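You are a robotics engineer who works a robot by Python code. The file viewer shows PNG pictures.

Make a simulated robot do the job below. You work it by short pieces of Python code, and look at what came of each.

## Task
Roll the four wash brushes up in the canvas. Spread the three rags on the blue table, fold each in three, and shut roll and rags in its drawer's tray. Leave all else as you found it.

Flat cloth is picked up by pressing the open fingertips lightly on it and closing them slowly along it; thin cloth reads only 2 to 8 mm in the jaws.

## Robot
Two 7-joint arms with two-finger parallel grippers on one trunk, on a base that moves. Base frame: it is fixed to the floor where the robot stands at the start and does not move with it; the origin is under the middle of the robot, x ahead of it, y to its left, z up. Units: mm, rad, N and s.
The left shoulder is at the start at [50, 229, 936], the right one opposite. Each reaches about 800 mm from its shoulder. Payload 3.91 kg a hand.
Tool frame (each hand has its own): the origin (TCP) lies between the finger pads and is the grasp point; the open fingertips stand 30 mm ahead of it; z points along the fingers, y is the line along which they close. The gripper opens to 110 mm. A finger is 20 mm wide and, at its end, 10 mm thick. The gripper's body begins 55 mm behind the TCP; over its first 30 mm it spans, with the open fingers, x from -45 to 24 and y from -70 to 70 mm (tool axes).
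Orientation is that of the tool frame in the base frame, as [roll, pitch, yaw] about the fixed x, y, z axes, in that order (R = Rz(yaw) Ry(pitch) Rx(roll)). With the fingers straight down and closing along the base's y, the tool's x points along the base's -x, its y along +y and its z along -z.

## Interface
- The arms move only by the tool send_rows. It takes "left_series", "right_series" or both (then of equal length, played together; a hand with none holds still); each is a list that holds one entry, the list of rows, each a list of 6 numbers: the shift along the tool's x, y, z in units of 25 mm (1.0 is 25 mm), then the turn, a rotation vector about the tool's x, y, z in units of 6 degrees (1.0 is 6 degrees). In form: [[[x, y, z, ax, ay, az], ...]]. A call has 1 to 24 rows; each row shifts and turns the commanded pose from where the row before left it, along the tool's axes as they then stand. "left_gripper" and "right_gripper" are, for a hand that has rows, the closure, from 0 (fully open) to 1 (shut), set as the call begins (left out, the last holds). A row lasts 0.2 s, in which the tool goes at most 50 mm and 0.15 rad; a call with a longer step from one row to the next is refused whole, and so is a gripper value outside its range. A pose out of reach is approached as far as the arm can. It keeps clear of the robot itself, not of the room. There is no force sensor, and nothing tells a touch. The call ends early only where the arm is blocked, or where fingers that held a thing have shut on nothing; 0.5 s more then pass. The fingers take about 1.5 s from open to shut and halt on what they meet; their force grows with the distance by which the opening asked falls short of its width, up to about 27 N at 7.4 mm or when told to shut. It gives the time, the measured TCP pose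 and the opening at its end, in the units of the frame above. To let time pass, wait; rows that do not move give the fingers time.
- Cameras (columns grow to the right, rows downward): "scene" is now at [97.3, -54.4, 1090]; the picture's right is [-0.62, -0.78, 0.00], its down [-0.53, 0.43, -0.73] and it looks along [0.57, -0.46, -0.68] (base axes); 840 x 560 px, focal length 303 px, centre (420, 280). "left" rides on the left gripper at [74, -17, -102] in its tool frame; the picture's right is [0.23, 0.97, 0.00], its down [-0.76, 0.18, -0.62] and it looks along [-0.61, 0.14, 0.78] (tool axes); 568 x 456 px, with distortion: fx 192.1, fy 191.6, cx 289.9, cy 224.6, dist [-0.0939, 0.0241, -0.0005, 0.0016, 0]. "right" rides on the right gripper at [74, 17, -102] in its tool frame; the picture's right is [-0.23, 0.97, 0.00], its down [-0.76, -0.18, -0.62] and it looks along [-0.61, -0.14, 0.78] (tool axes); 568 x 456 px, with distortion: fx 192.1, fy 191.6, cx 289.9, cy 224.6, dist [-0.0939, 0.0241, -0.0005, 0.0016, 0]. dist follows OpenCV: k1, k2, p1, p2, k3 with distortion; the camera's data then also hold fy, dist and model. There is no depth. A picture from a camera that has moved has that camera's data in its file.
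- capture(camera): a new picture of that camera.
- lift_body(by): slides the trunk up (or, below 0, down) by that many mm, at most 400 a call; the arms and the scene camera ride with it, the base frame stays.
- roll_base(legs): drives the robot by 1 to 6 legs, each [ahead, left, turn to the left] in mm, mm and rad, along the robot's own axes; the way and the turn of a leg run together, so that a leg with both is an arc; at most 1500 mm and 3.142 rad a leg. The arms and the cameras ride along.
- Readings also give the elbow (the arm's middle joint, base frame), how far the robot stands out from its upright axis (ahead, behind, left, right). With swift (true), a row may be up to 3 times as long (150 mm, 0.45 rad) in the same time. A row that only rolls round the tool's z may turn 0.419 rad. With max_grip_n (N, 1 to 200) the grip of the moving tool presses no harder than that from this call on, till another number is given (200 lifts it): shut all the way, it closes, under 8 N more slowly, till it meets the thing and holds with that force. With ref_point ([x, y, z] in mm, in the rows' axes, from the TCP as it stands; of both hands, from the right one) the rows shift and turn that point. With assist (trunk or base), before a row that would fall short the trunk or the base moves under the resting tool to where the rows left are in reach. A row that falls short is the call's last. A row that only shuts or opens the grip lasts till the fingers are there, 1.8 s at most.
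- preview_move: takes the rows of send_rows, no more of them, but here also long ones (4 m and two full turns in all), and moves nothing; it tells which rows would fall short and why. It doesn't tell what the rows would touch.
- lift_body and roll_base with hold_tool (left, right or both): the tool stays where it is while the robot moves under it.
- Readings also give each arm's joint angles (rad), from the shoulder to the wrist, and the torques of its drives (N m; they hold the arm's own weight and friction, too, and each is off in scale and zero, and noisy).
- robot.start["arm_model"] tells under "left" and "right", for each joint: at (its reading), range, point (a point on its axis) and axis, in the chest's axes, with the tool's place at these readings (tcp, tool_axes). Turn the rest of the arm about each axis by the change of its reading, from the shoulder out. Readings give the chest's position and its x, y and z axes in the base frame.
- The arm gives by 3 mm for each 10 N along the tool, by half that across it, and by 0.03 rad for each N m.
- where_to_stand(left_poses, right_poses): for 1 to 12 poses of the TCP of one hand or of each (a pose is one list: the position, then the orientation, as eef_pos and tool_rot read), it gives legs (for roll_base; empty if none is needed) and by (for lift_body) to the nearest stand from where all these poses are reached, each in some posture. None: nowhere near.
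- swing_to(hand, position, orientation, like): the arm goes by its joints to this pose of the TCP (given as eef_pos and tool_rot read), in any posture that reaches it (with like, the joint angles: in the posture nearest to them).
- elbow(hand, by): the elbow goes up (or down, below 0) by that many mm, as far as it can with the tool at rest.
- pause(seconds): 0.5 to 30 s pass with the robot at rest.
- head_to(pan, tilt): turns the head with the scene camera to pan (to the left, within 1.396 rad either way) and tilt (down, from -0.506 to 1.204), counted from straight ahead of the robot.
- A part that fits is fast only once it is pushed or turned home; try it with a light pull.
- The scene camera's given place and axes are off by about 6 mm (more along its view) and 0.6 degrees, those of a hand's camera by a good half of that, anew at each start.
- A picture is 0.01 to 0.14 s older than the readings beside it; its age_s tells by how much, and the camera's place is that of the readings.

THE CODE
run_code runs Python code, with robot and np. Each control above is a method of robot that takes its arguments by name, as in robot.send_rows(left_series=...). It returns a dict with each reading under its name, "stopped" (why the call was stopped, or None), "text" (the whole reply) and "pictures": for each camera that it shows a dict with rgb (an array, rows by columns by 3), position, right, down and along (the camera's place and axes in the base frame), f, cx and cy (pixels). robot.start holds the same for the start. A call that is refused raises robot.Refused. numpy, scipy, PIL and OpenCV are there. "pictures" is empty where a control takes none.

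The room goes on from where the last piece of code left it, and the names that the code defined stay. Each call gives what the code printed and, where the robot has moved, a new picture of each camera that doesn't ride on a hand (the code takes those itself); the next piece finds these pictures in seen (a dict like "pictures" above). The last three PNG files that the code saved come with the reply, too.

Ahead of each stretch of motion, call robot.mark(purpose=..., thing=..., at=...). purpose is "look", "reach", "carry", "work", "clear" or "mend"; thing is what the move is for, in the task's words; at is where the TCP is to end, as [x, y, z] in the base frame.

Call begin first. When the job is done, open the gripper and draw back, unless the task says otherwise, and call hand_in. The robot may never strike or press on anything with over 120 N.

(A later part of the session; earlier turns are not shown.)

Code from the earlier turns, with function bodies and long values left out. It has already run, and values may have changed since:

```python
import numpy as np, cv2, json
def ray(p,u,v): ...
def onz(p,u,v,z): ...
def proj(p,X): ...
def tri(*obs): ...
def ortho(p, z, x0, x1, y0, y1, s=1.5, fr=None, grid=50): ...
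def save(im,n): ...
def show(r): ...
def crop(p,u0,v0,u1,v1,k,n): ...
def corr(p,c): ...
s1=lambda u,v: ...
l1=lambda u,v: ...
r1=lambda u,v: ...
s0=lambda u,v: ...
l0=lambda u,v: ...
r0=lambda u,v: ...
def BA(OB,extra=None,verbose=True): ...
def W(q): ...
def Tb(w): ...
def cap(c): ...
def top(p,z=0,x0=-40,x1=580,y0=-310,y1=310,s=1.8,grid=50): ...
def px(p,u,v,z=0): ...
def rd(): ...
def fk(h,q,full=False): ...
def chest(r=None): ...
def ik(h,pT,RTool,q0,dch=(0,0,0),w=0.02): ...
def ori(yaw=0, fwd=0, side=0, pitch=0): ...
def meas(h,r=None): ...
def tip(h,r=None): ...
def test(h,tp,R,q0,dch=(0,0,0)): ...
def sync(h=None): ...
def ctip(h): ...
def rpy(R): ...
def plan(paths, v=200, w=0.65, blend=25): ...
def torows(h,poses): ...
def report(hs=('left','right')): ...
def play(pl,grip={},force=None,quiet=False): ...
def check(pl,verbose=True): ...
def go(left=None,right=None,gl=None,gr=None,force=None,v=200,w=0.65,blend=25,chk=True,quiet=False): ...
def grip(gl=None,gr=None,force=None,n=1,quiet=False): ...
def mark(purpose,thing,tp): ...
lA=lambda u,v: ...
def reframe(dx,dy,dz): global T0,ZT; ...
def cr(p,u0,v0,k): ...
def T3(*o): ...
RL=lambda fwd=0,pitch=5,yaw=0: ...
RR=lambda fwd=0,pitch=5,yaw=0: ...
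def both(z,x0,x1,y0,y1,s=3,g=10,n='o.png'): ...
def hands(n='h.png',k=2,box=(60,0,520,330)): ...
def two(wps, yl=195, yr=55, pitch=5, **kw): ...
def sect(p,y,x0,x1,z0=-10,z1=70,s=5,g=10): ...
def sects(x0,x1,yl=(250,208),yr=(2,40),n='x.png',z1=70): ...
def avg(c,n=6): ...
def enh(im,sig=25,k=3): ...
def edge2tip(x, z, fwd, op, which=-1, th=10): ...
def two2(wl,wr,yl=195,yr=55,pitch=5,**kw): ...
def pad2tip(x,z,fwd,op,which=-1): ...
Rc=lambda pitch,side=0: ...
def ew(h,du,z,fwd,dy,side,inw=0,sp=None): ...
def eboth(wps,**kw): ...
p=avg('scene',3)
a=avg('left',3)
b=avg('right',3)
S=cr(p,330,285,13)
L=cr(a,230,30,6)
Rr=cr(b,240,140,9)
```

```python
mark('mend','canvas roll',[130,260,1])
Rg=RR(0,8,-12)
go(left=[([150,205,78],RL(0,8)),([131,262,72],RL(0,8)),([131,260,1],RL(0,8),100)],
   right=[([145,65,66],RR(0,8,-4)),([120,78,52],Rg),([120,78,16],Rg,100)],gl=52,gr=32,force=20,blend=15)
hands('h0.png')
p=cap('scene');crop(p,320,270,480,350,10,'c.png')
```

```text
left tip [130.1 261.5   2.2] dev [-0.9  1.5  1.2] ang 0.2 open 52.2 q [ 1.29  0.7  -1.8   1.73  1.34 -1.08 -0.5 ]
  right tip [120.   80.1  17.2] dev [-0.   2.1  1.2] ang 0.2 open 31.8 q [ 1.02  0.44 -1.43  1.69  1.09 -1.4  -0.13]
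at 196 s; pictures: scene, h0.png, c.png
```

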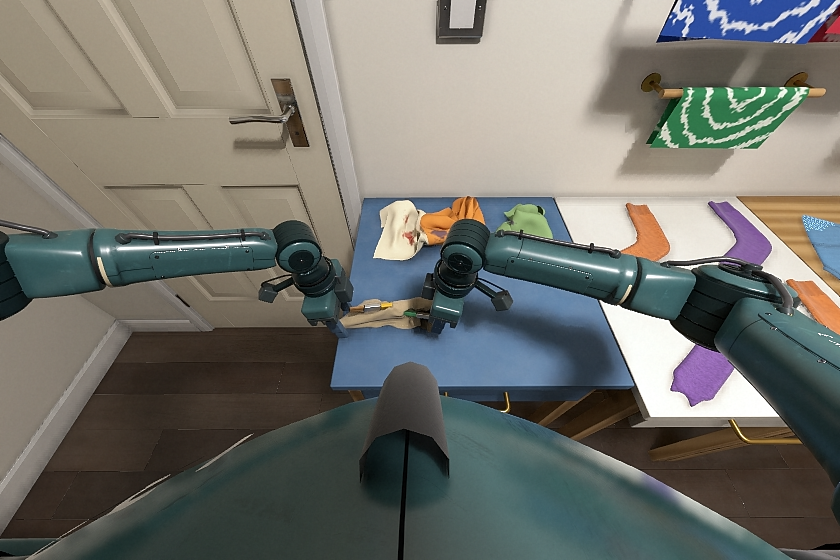

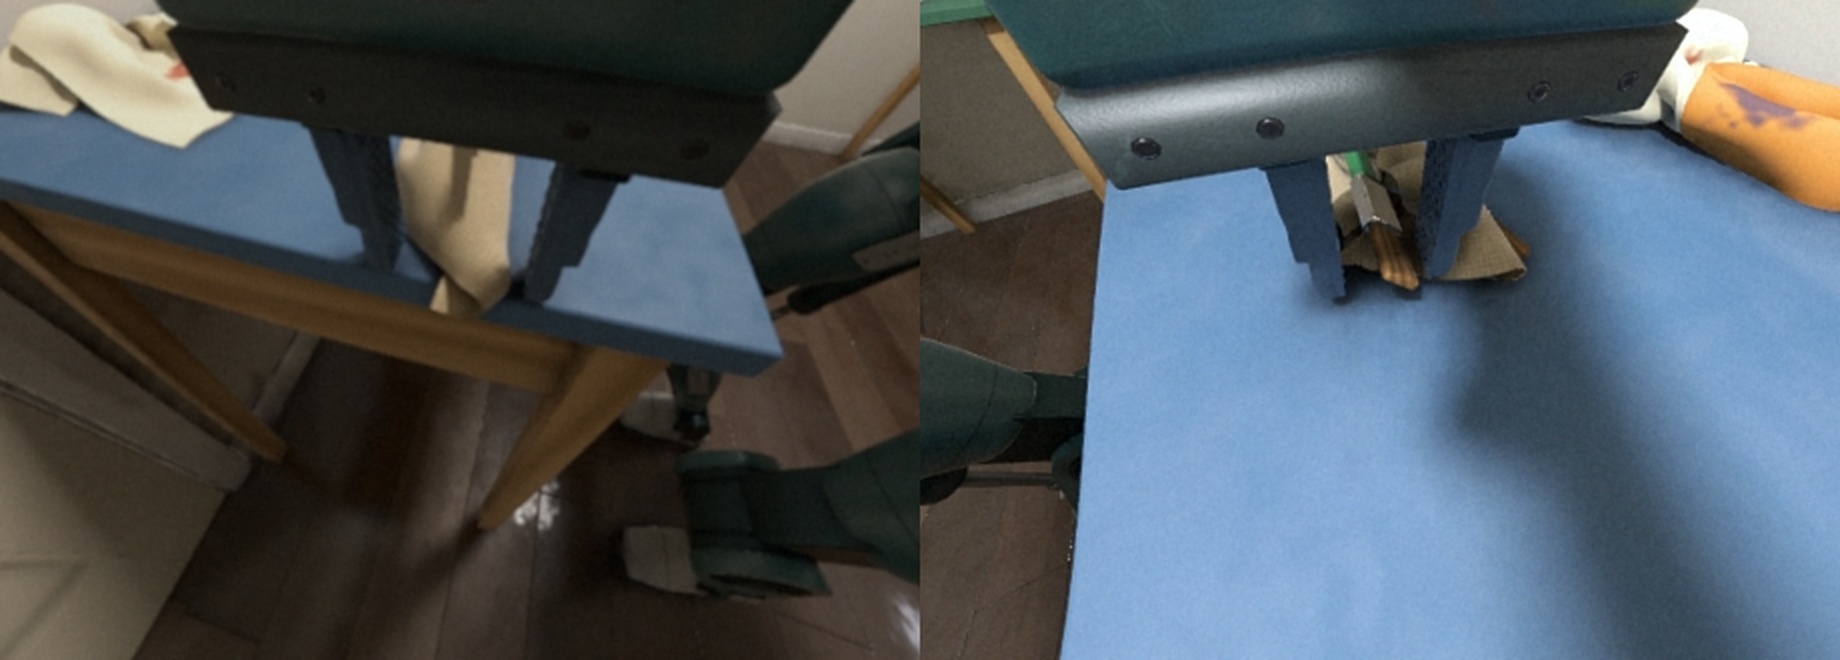

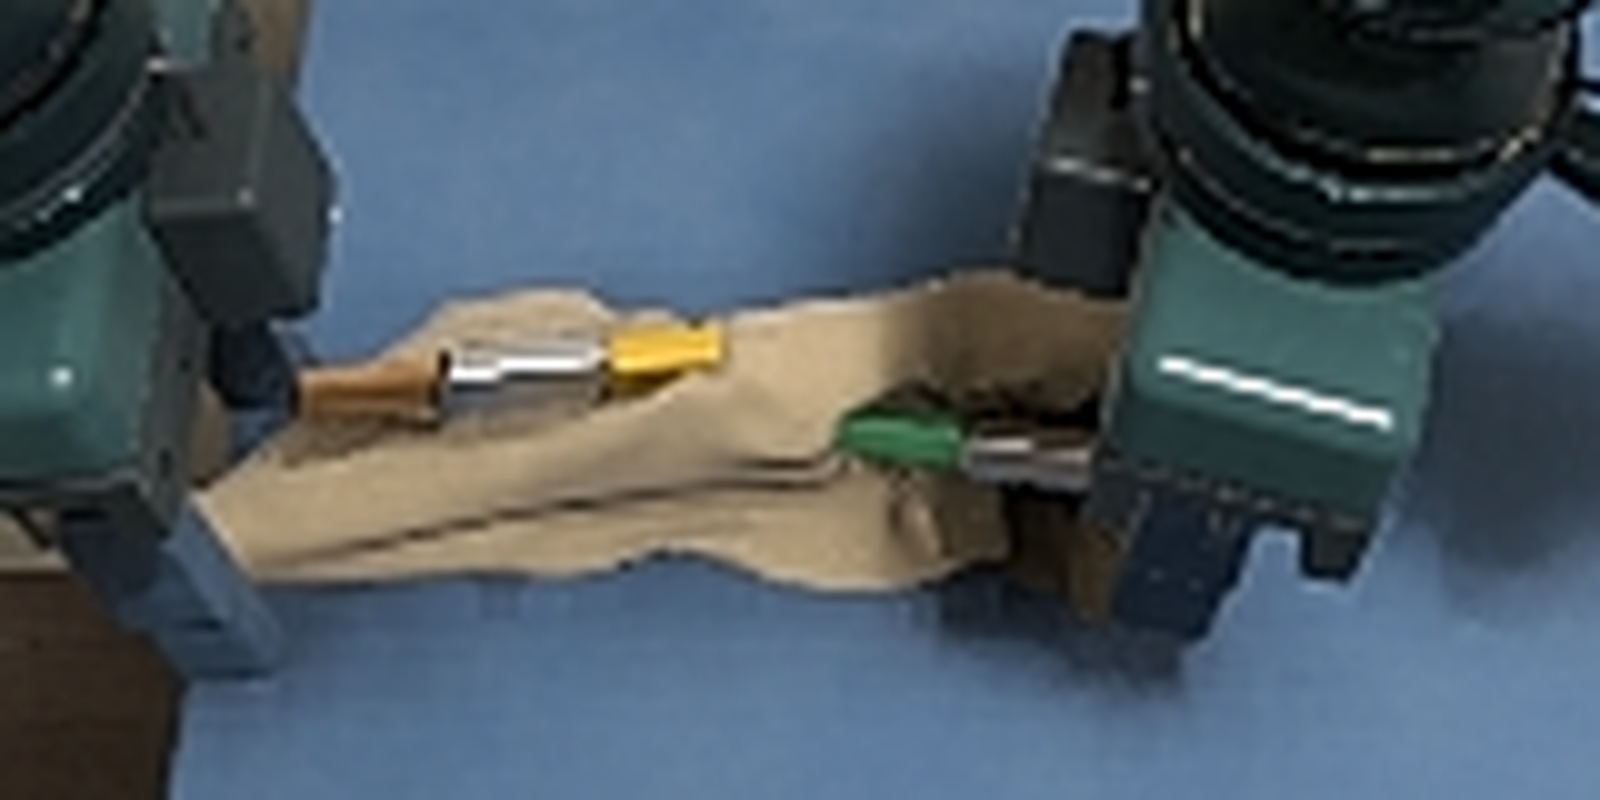

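```python
mark('mend','green wash brush',[112,10,18])
go(left=[([131,260,1],RL(0,8))],right=[([123,80,13],Rg,60)],quiet=True)
grip(gl=0,gr=0,force=20)
hands('h0.png')
go(left=[([131,235,4],RL(0,8))],right=[([117,10,16],Rg)],v=60)
hands('h1.png')
p=cap('scene');crop(p,320,270,520,350,8,'c.png')
```

```text
left tip [130.6 261.8   2.6] dev [-0.4  1.8  1.6] ang 0.2 open 7.4 q [ 1.29  0.71 -1.8   1.73  1.35 -1.08 -0.5 ]
  right tip [123.   81.6  14. ] dev [0.  1.6 1. ] ang 0.2 open 4.1 q [ 1.01  0.43 -1.43  1.68  1.08 -1.39 -0.14]
  left tip [130.  236.7   4.8] dev [-1.   1.7  0.8] ang 0.2 open 7.4 q [ 1.28  0.64 -1.79  1.72  1.33 -1.1  -0.44]
  right tip [116.7  12.   16.6] dev [-0.3  2.   0.6] ang 0.2 open 4.1 q [ 0.99  0.64 -1.4   1.8   1.11 -1.36 -0.22]
at 204 s; pictures: scene, h0.png, h1.png, c.png
```

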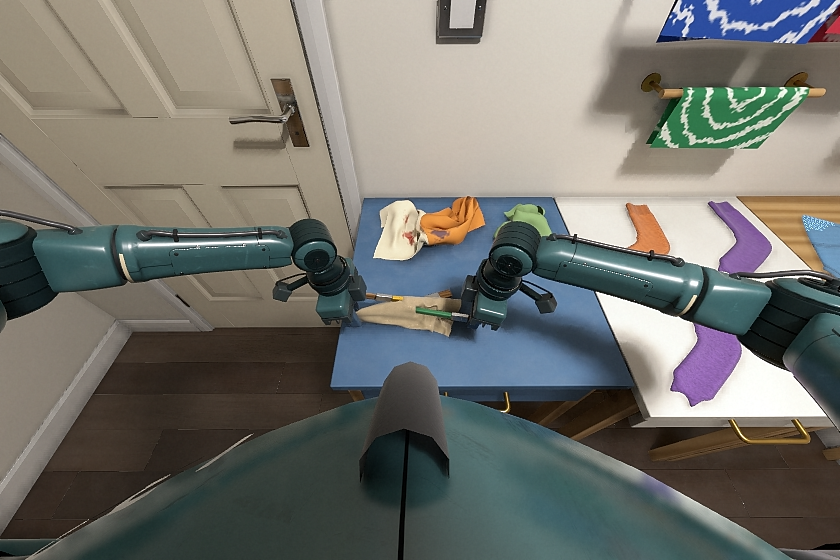

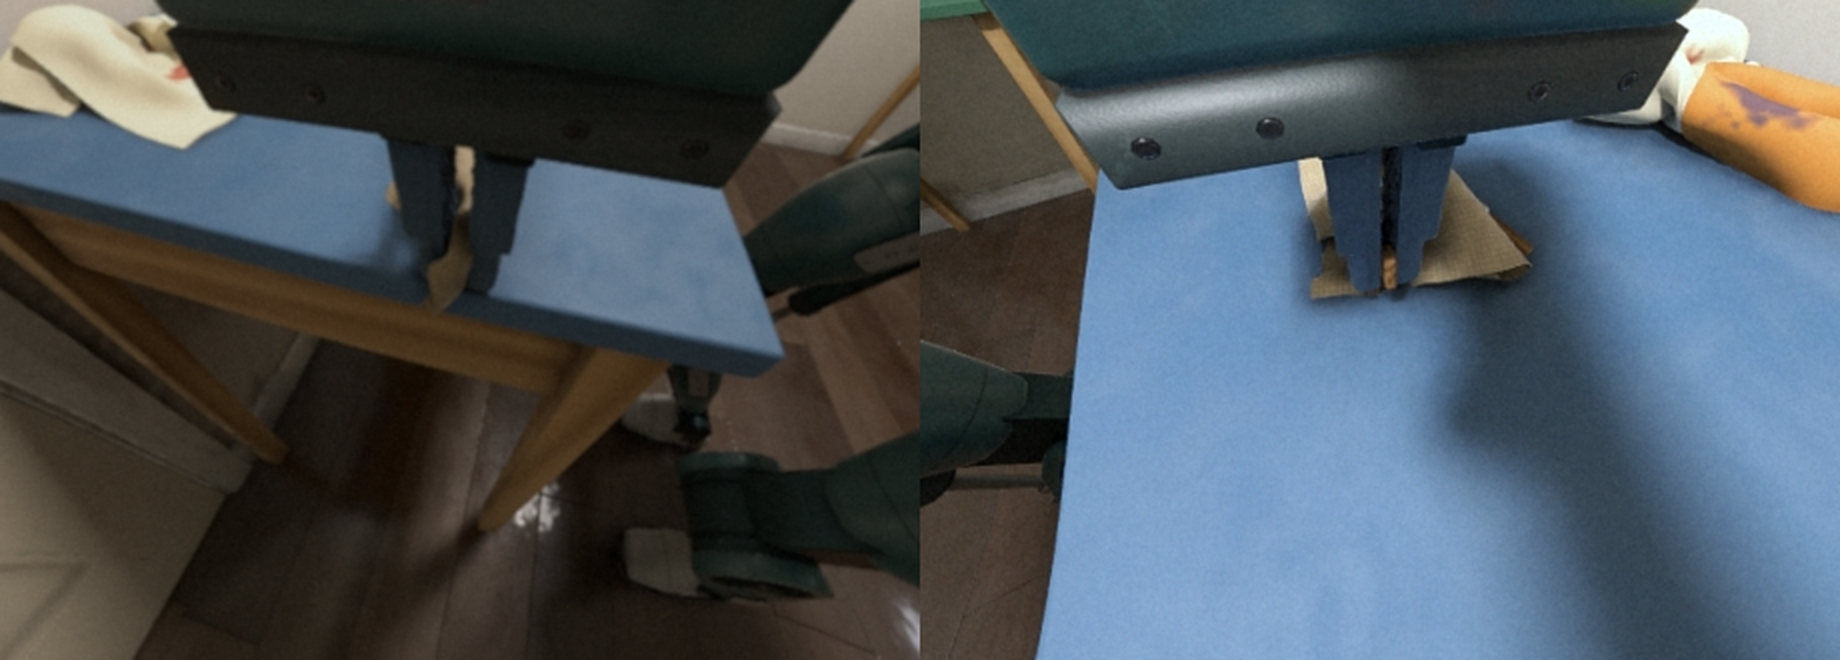

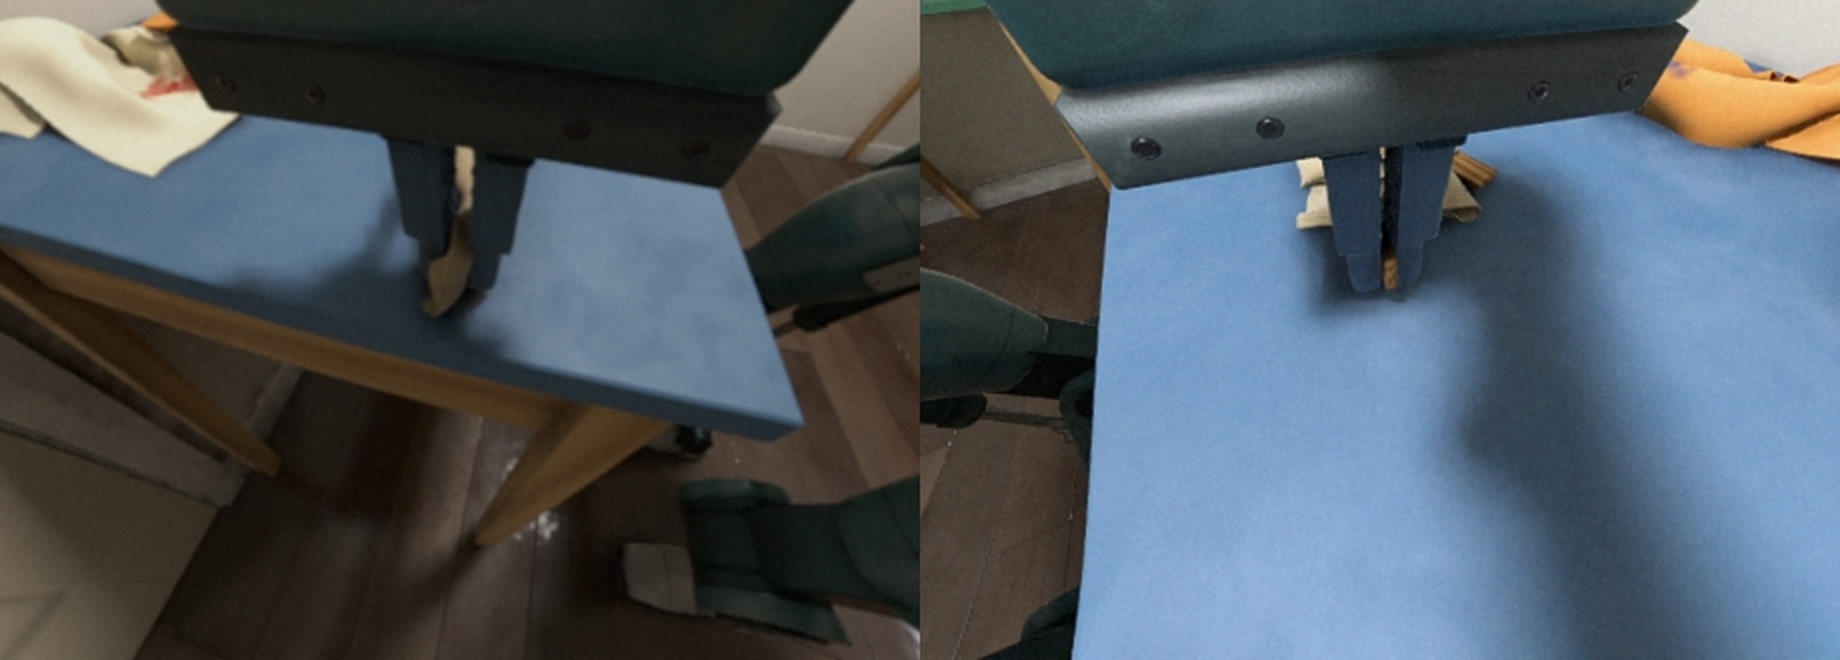

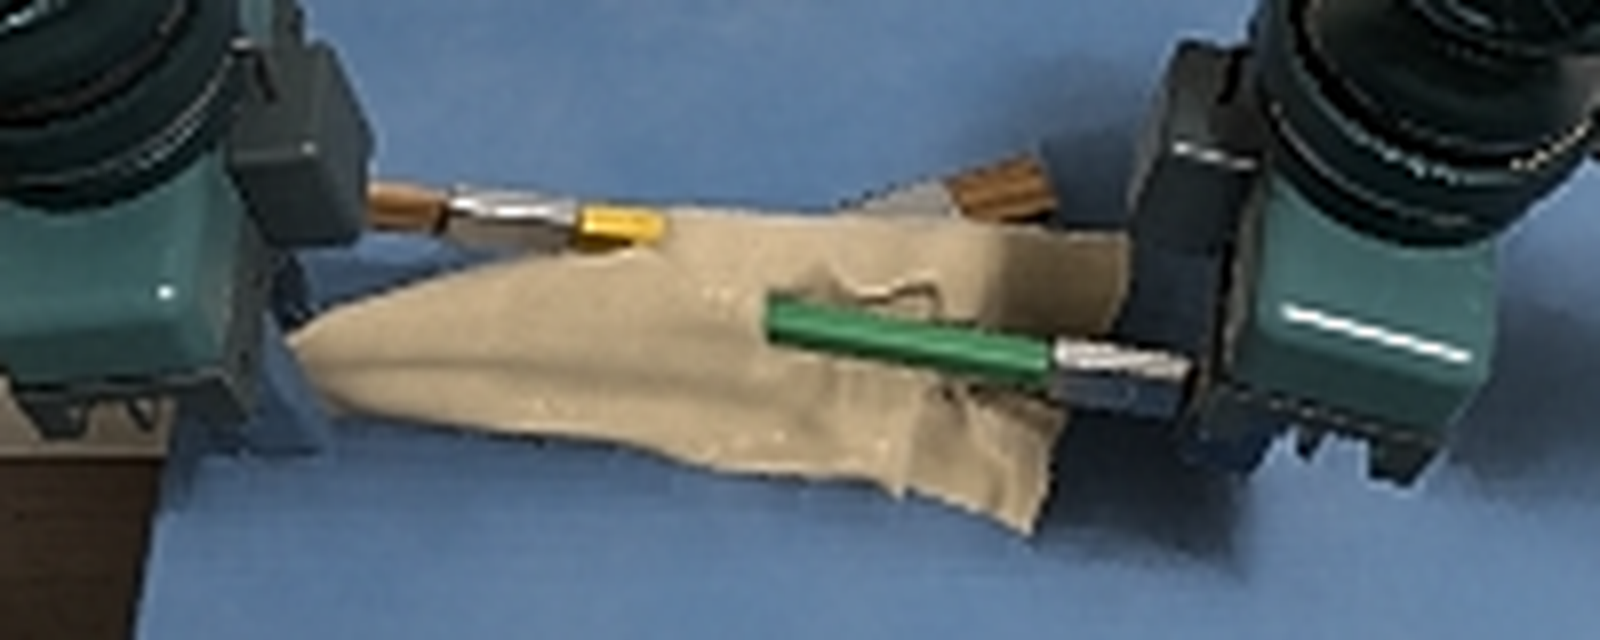

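```python
mark('mend','green wash brush',[60,-200,6])
go(right=[([103,-60,20],Rg,90),([62,-195,24],RR(0,8,0)),([60,-200,6.5],RR(0,8,0),60)],blend=20)
p=cap('scene');crop(p,320,270,620,380,6,'c.png')
b=cap('right');save(b['rgb'][::-1,::-1],'b.png')
```

```text
right tip [  59.2 -198.7    7.4] dev [-0.8  1.3  0.9] ang 0.3 open 4.1 q [ 0.86  1.26 -1.35  1.95  1.3  -1.13 -0.87]
at 207 s; pictures: scene, c.png, b.png
```

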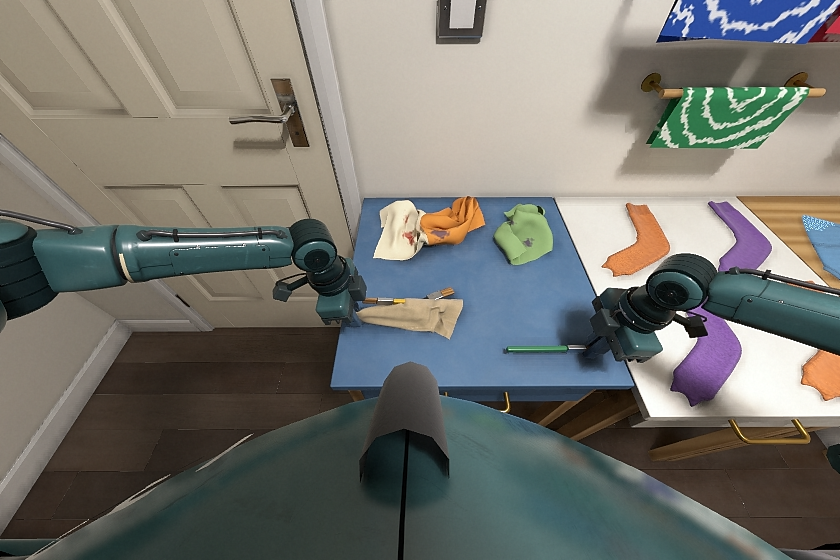

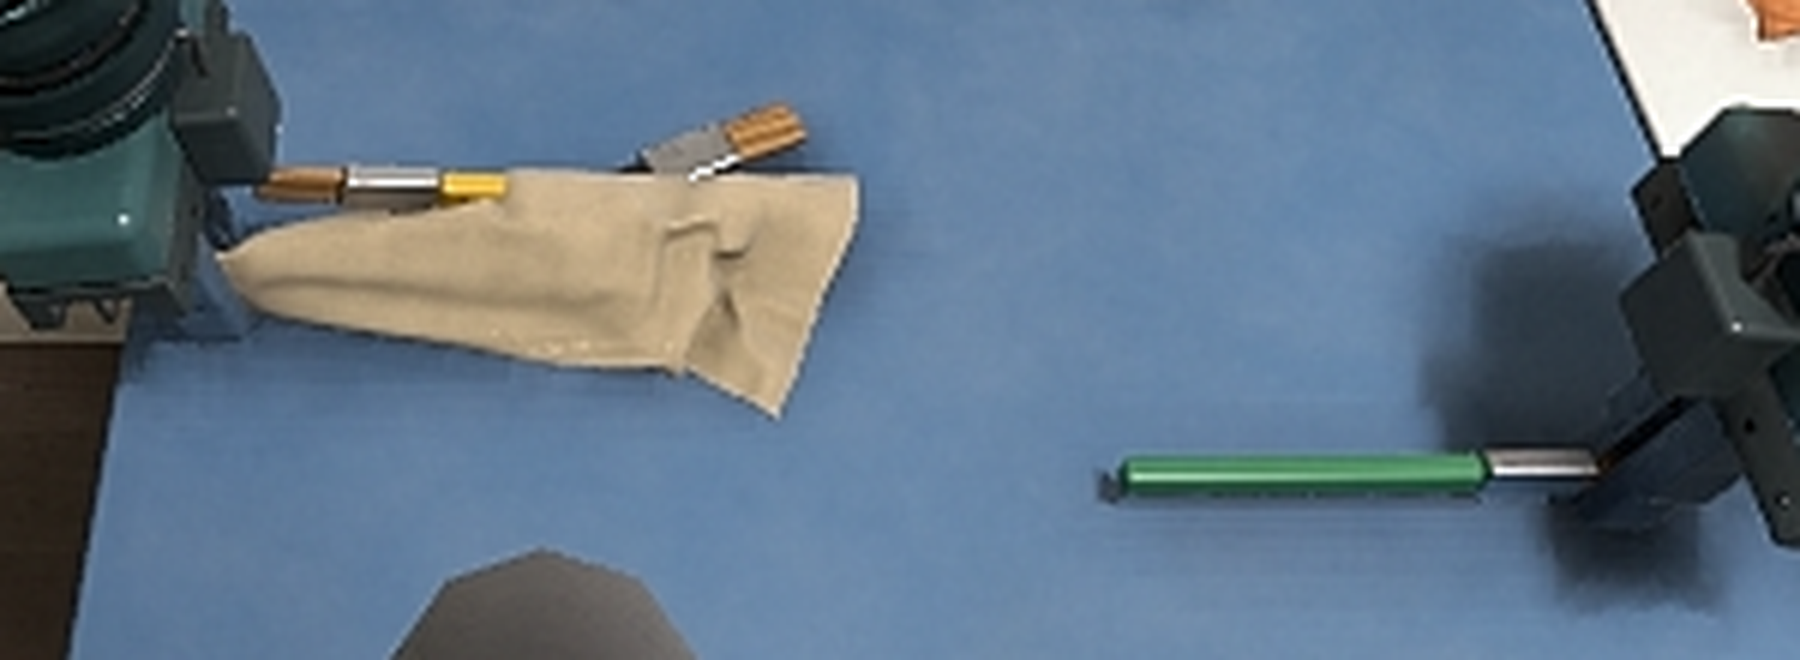

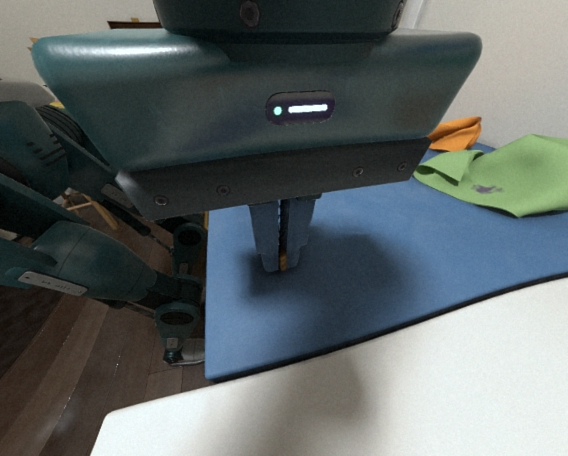

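```python
S=cr(p,320,270,6)
for z in (4,12): print(px(*S(793,120),z).round(),px(*S(732,140),z).round(),px(*S(655,163),z).round())
grip(gr=34,quiet=True)
A_=px(*S(793,120),8);B_=px(*S(655,163),8);d=(B_-A_);yaw=np.degrees(np.arctan2(d[1],d[0]));print(yaw)
c=A_+d*0.42
mark('mend','dark wash brush',[c[0],c[1],4])
go(right=[([64,-196,45],RR(0,8,0)),([c[0],c[1],55],ori(yaw,pitch=8))],gr=38)
p=cap('scene');crop(p,320,270,620,380,6,'c.png')
b=cap('right');crop(b,200,100,380,280,6,'b.png')
save(top(b,6,130,250,0,160,6,10),'t.png')
```

```text
[207.  41.   4.] [198.  63.   4.] [188.  91.   4.]
[201.  42.  12.] [192.  64.  12.] [183.  92.  12.]
110.41117595402979
  right tip [195.4  64.7  56.7] dev [-0.8  2.3  1.7] ang 0.3 open 38.1 q [ 1.17  0.36 -1.39  1.37  1.32 -1.45 -0.95]
at 210 s; pictures: scene, c.png, b.png, t.png
```

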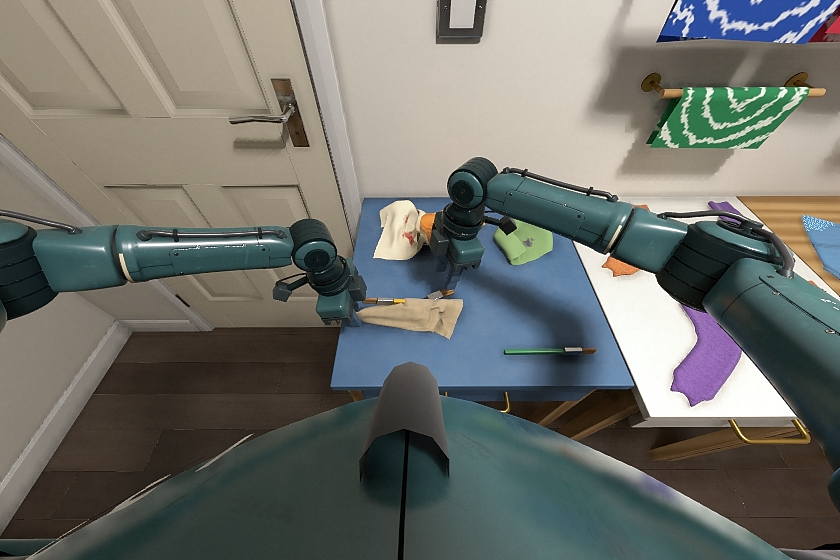

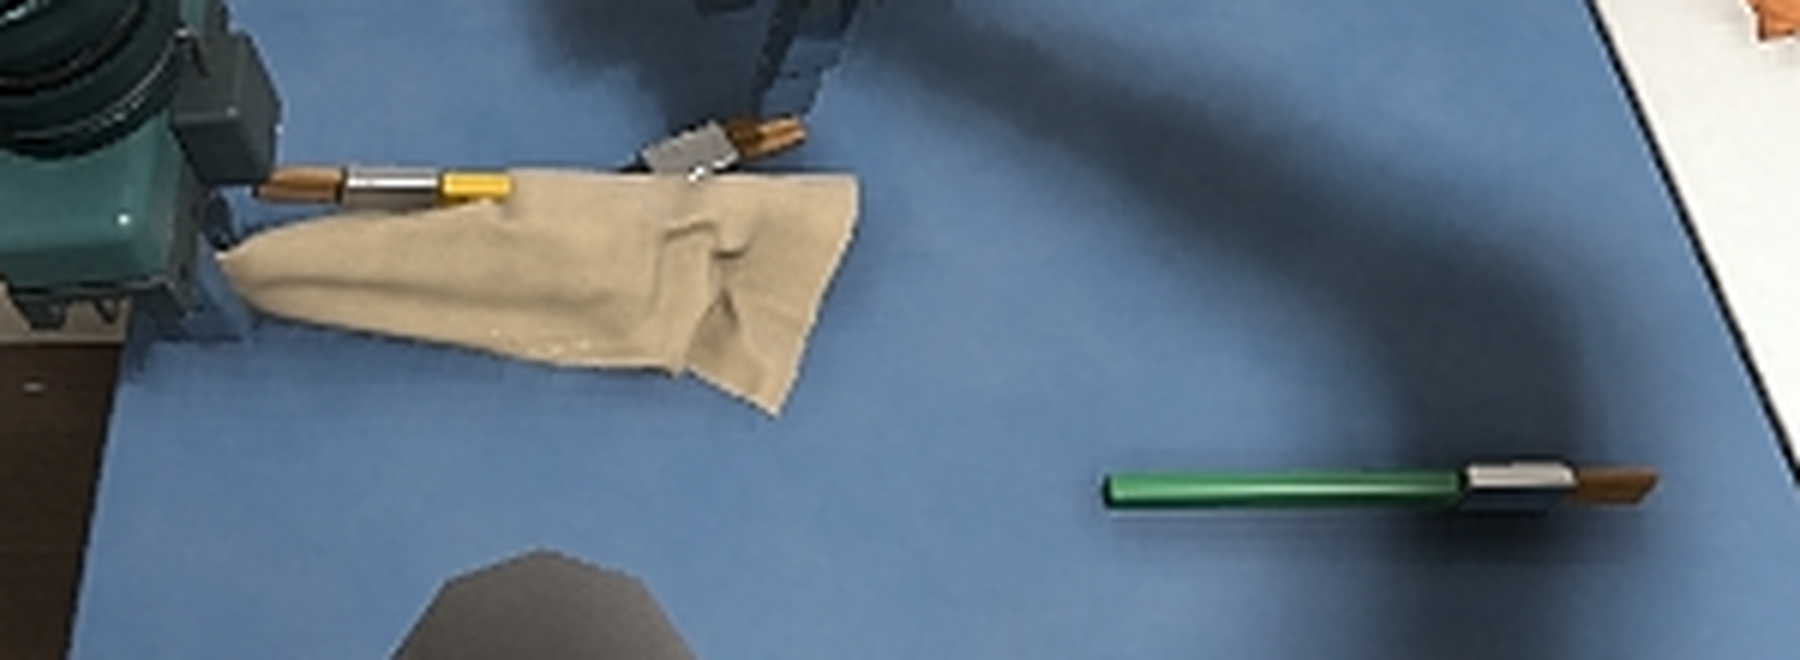

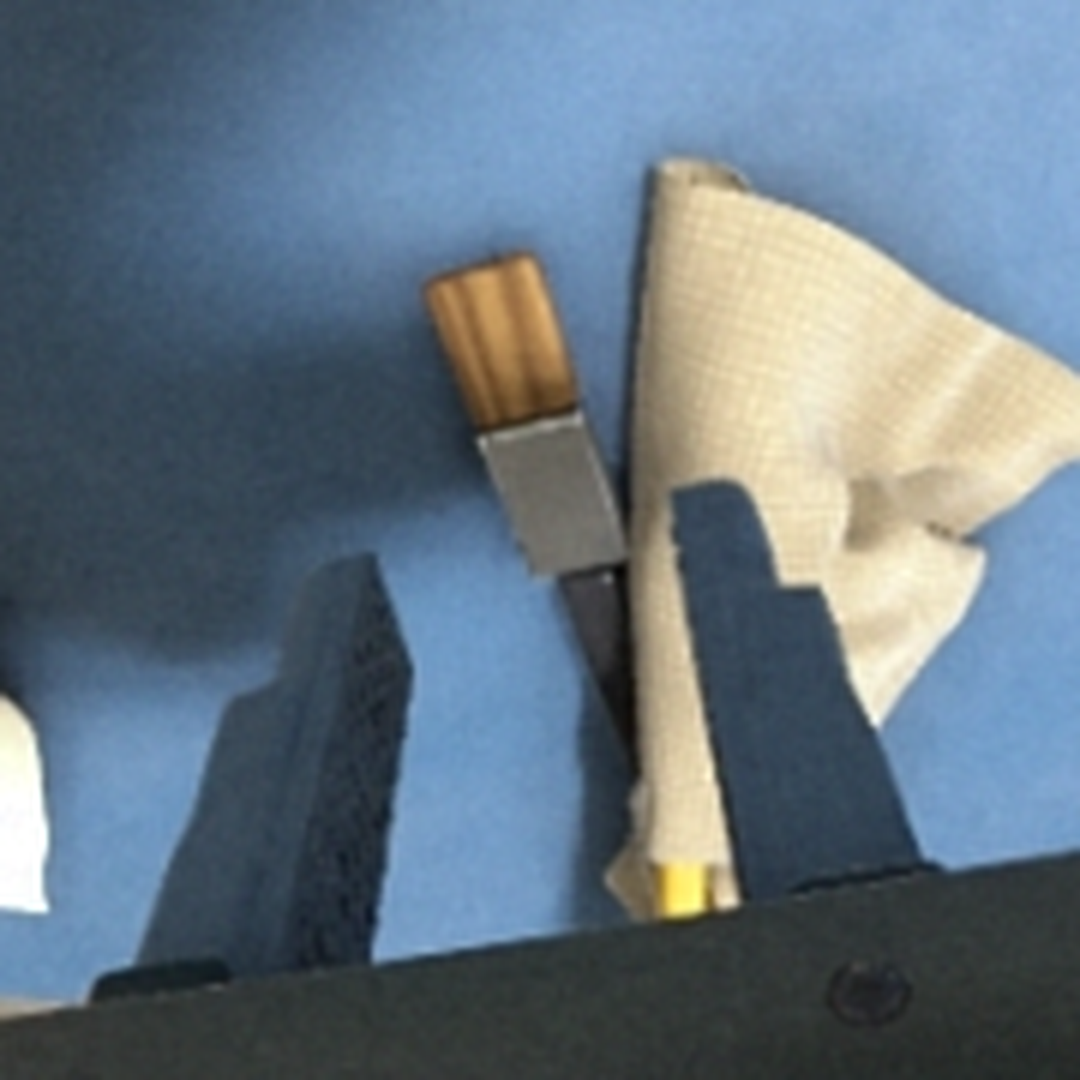

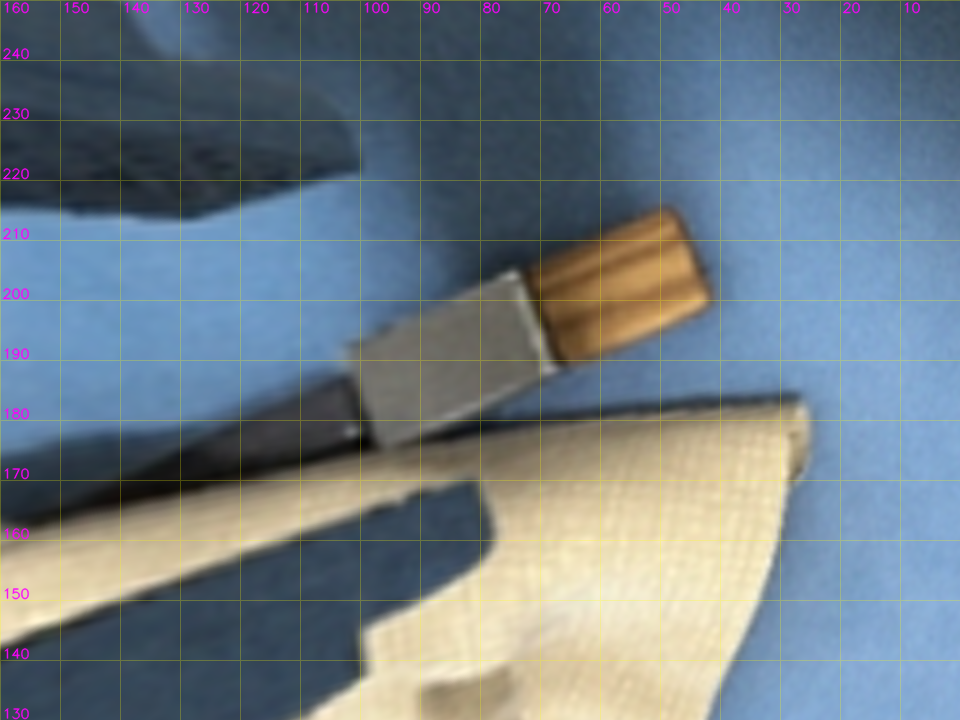

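```python
Rk=ori(112,pitch=8)
go(right=[([206,49,30],Rk),([206,49,2.5],Rk,80)],gr=27,quiet=True)
grip(gr=0,force=20)
mark('mend','black wash brush',[238,-50,8])
go(right=[([238,-45,7],ori(108,pitch=8))],v=80)
p=cap('scene');crop(p,320,250,620,380,6,'c.png')
```

```text
right tip [205.5  50.8   3.9] dev [-0.5  1.8  1.4] ang 0.2 open 18.1 q [ 1.1   0.34 -1.41  1.24  1.28 -1.36 -1.07]
  right tip [237.1 -43.2   8.6] dev [-0.9  1.8  1.6] ang 0.3 open 18.1 q [ 1.12  0.49 -1.38  1.18  1.35 -1.35 -1.23]
at 215 s; pictures: scene, c.png
```

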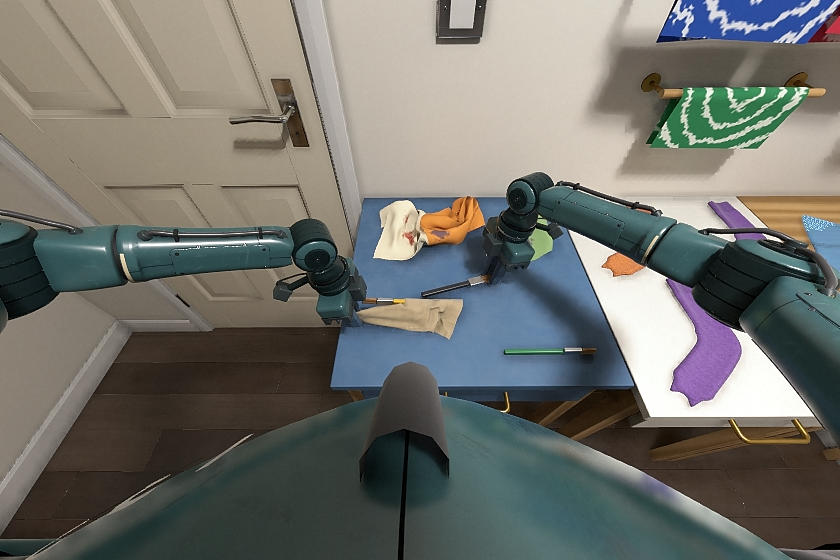

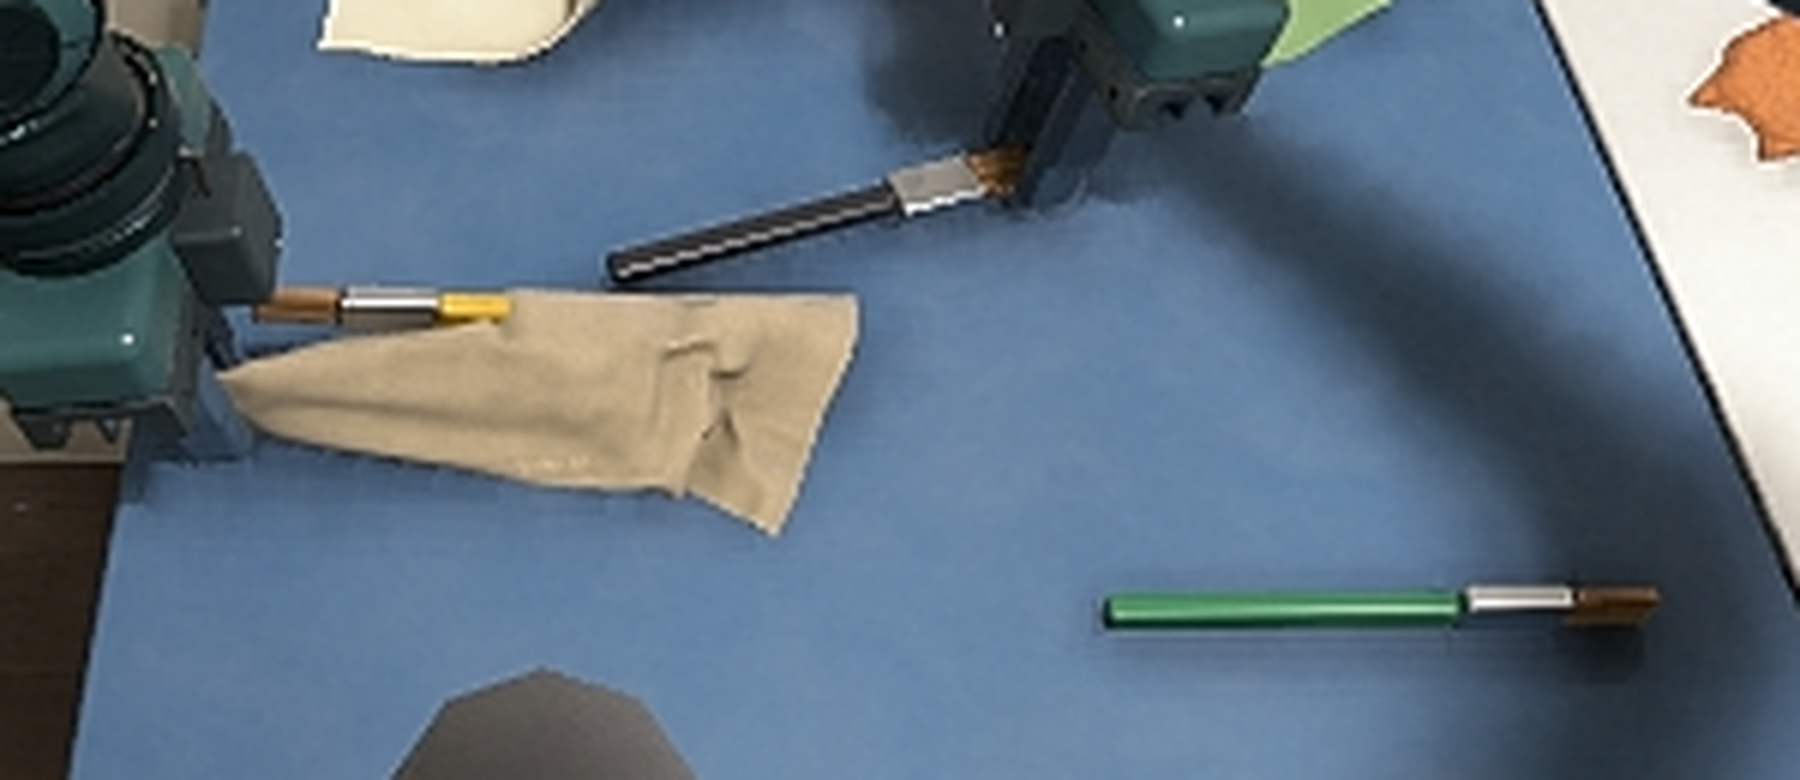

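```python
mark('mend','black wash brush',[105,-222,3])
go(right=[([215,-130,22],ori(98,pitch=8)),([108,-220,22],ori(89,pitch=8)),([105,-222,3],ori(89,pitch=8),60)],quiet=True)
grip(gr=32,quiet=True)
mark('mend','canvas',[110,45,60])
go(right=[([106,-218,42],ori(89,pitch=8)),([115,30,62],ori(80,pitch=8))])
p=avg('scene',3);crop(p,340,280,480,350,12,'c.png')
b=avg('right',3);crop(b,180,90,400,280,6,'b.png')
save(top(b,4,70,200,0,200,6,10),'t.png')
```

```text
right tip [114.5  32.9  62.8] dev [-0.5  2.9  0.8] ang 0.4 open 32.2 q [ 1.07  0.6  -1.37  1.86  1.18 -1.46 -0.18]
at 222 s; pictures: scene, c.png, b.png, t.png
```

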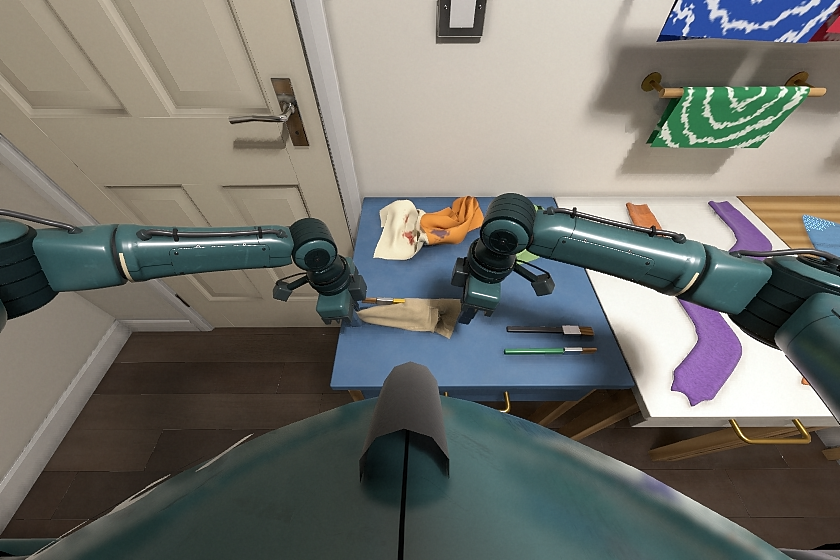

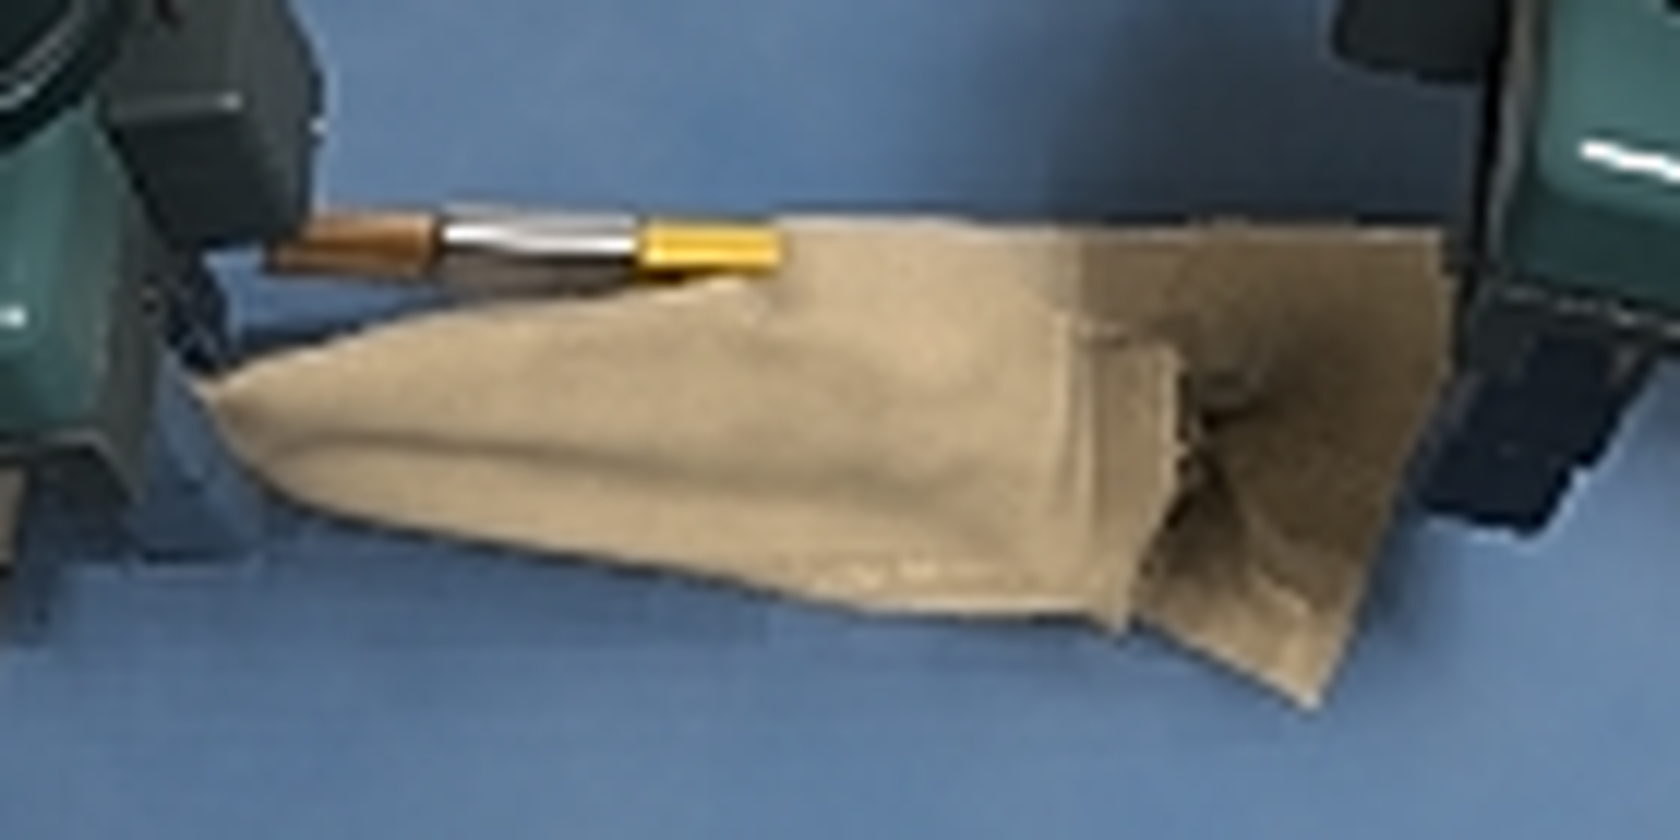

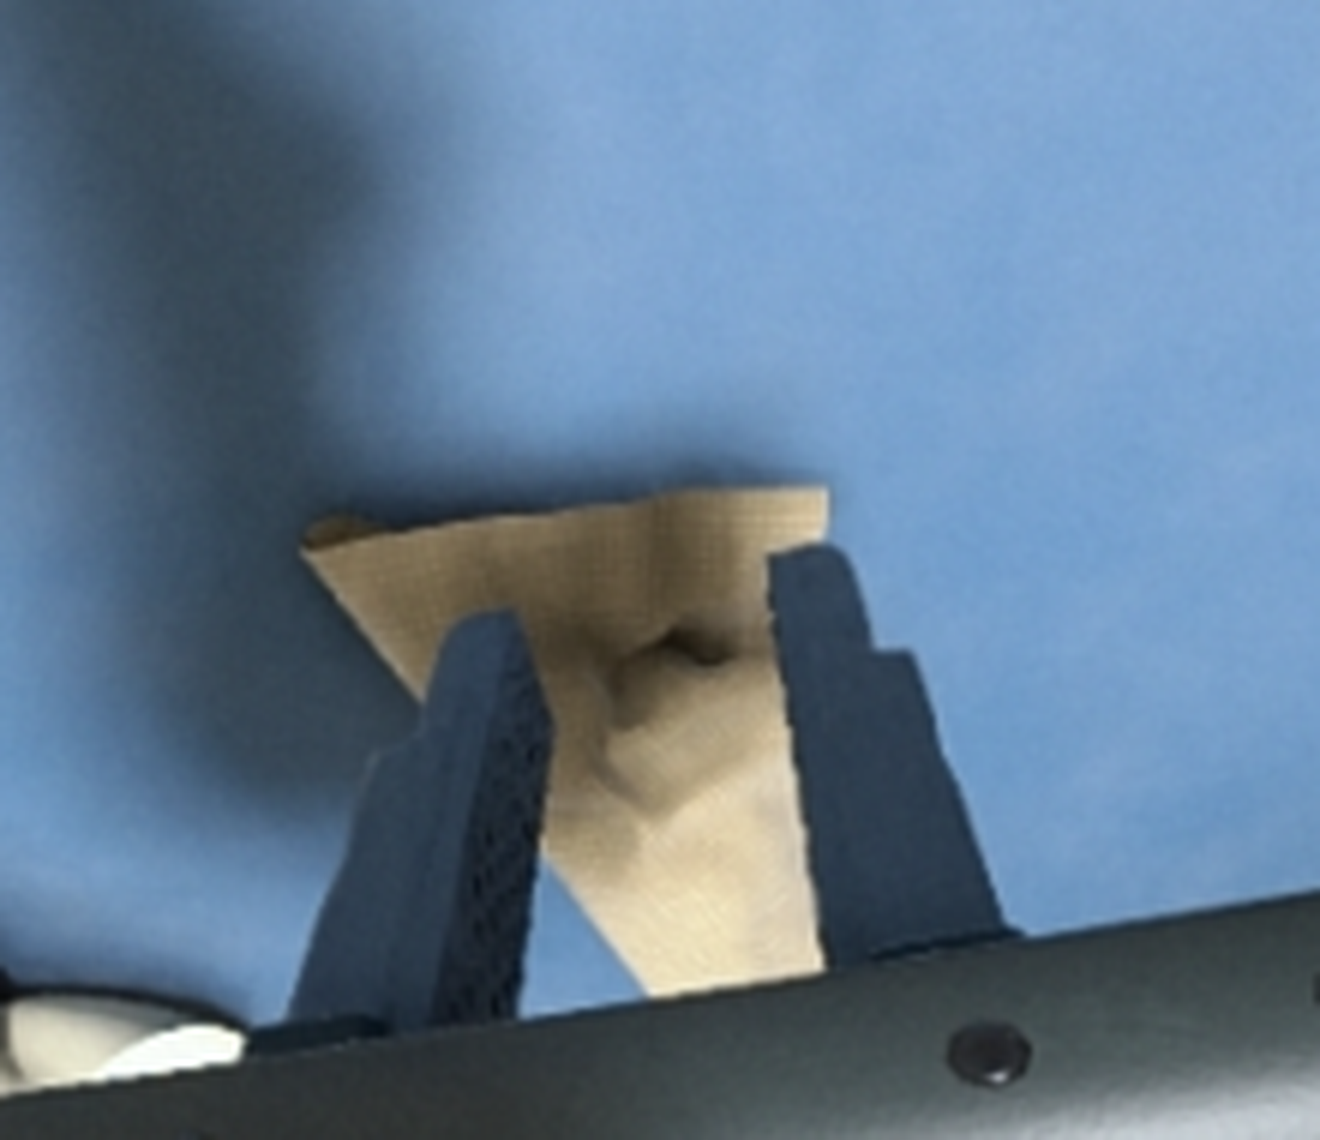

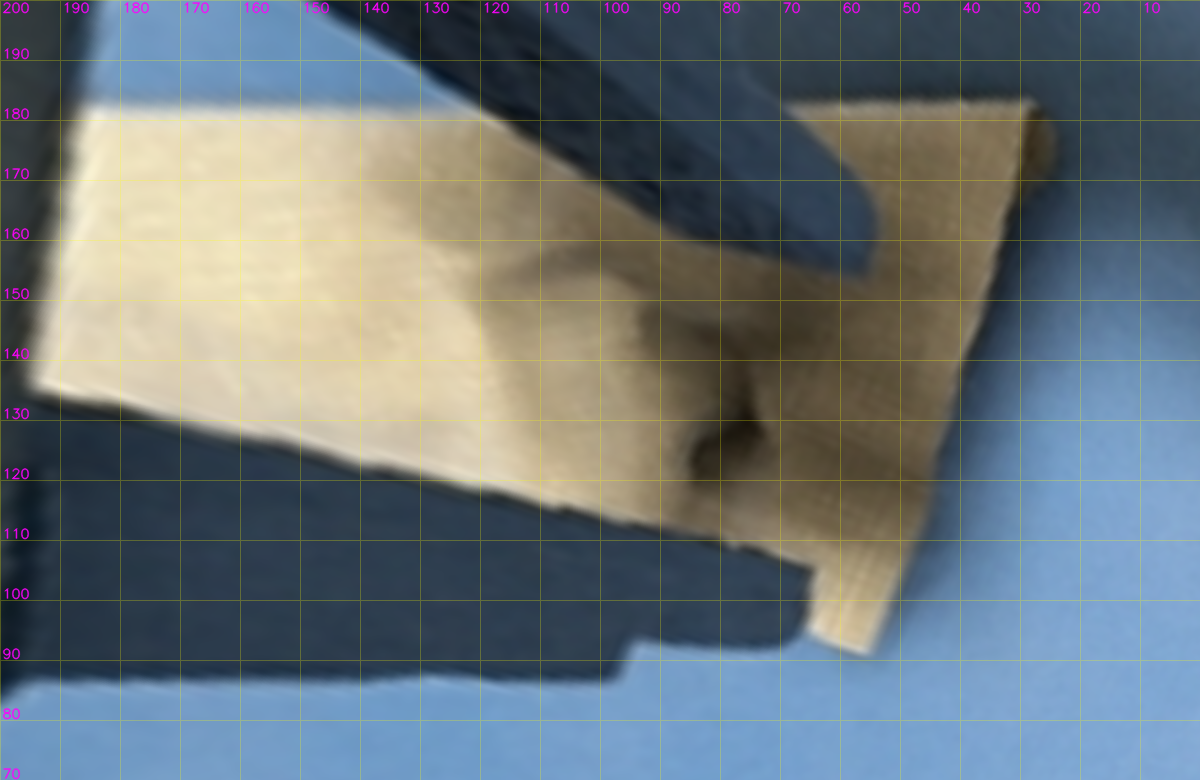

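```python
Rc=ori(76,pitch=4)
go(right=[([110,58,30],Rc),([110,58,0.3],Rc,70)],gr=24)
grip(gr=0,force=20)
grip(gl=30,quiet=True)
mark('mend','yellow wash brush',[160,205,70])
go(left=[([131,246,45],RL(0,8)),([158,212,72],RL(0,8))],gl=36)
p=avg('scene',3);crop(p,330,270,480,350,12,'c.png')
a=avg('left',3);crop(a,210,70,400,280,6,'a.png')
```

```text
right tip [109.4  60.8   2.9] dev [-0.6  2.8  2.6] ang 0.3 open 24.1 q [ 1.    0.45 -1.45  1.71  1.05 -1.44 -0.08]
  right tip [109.2  61.3   3. ] dev [-0.8  3.3  2.7] ang 0.3 open 1.5 q [ 1.    0.45 -1.45  1.72  1.04 -1.44 -0.08]
  left tip [157.5 214.   72.6] dev [-0.5  2.   0.6] ang 0.2 open 36.3 q [ 1.41  0.59 -1.72  1.69  1.46 -1.23 -0.46]
at 227 s; pictures: scene, c.png, a.png
```

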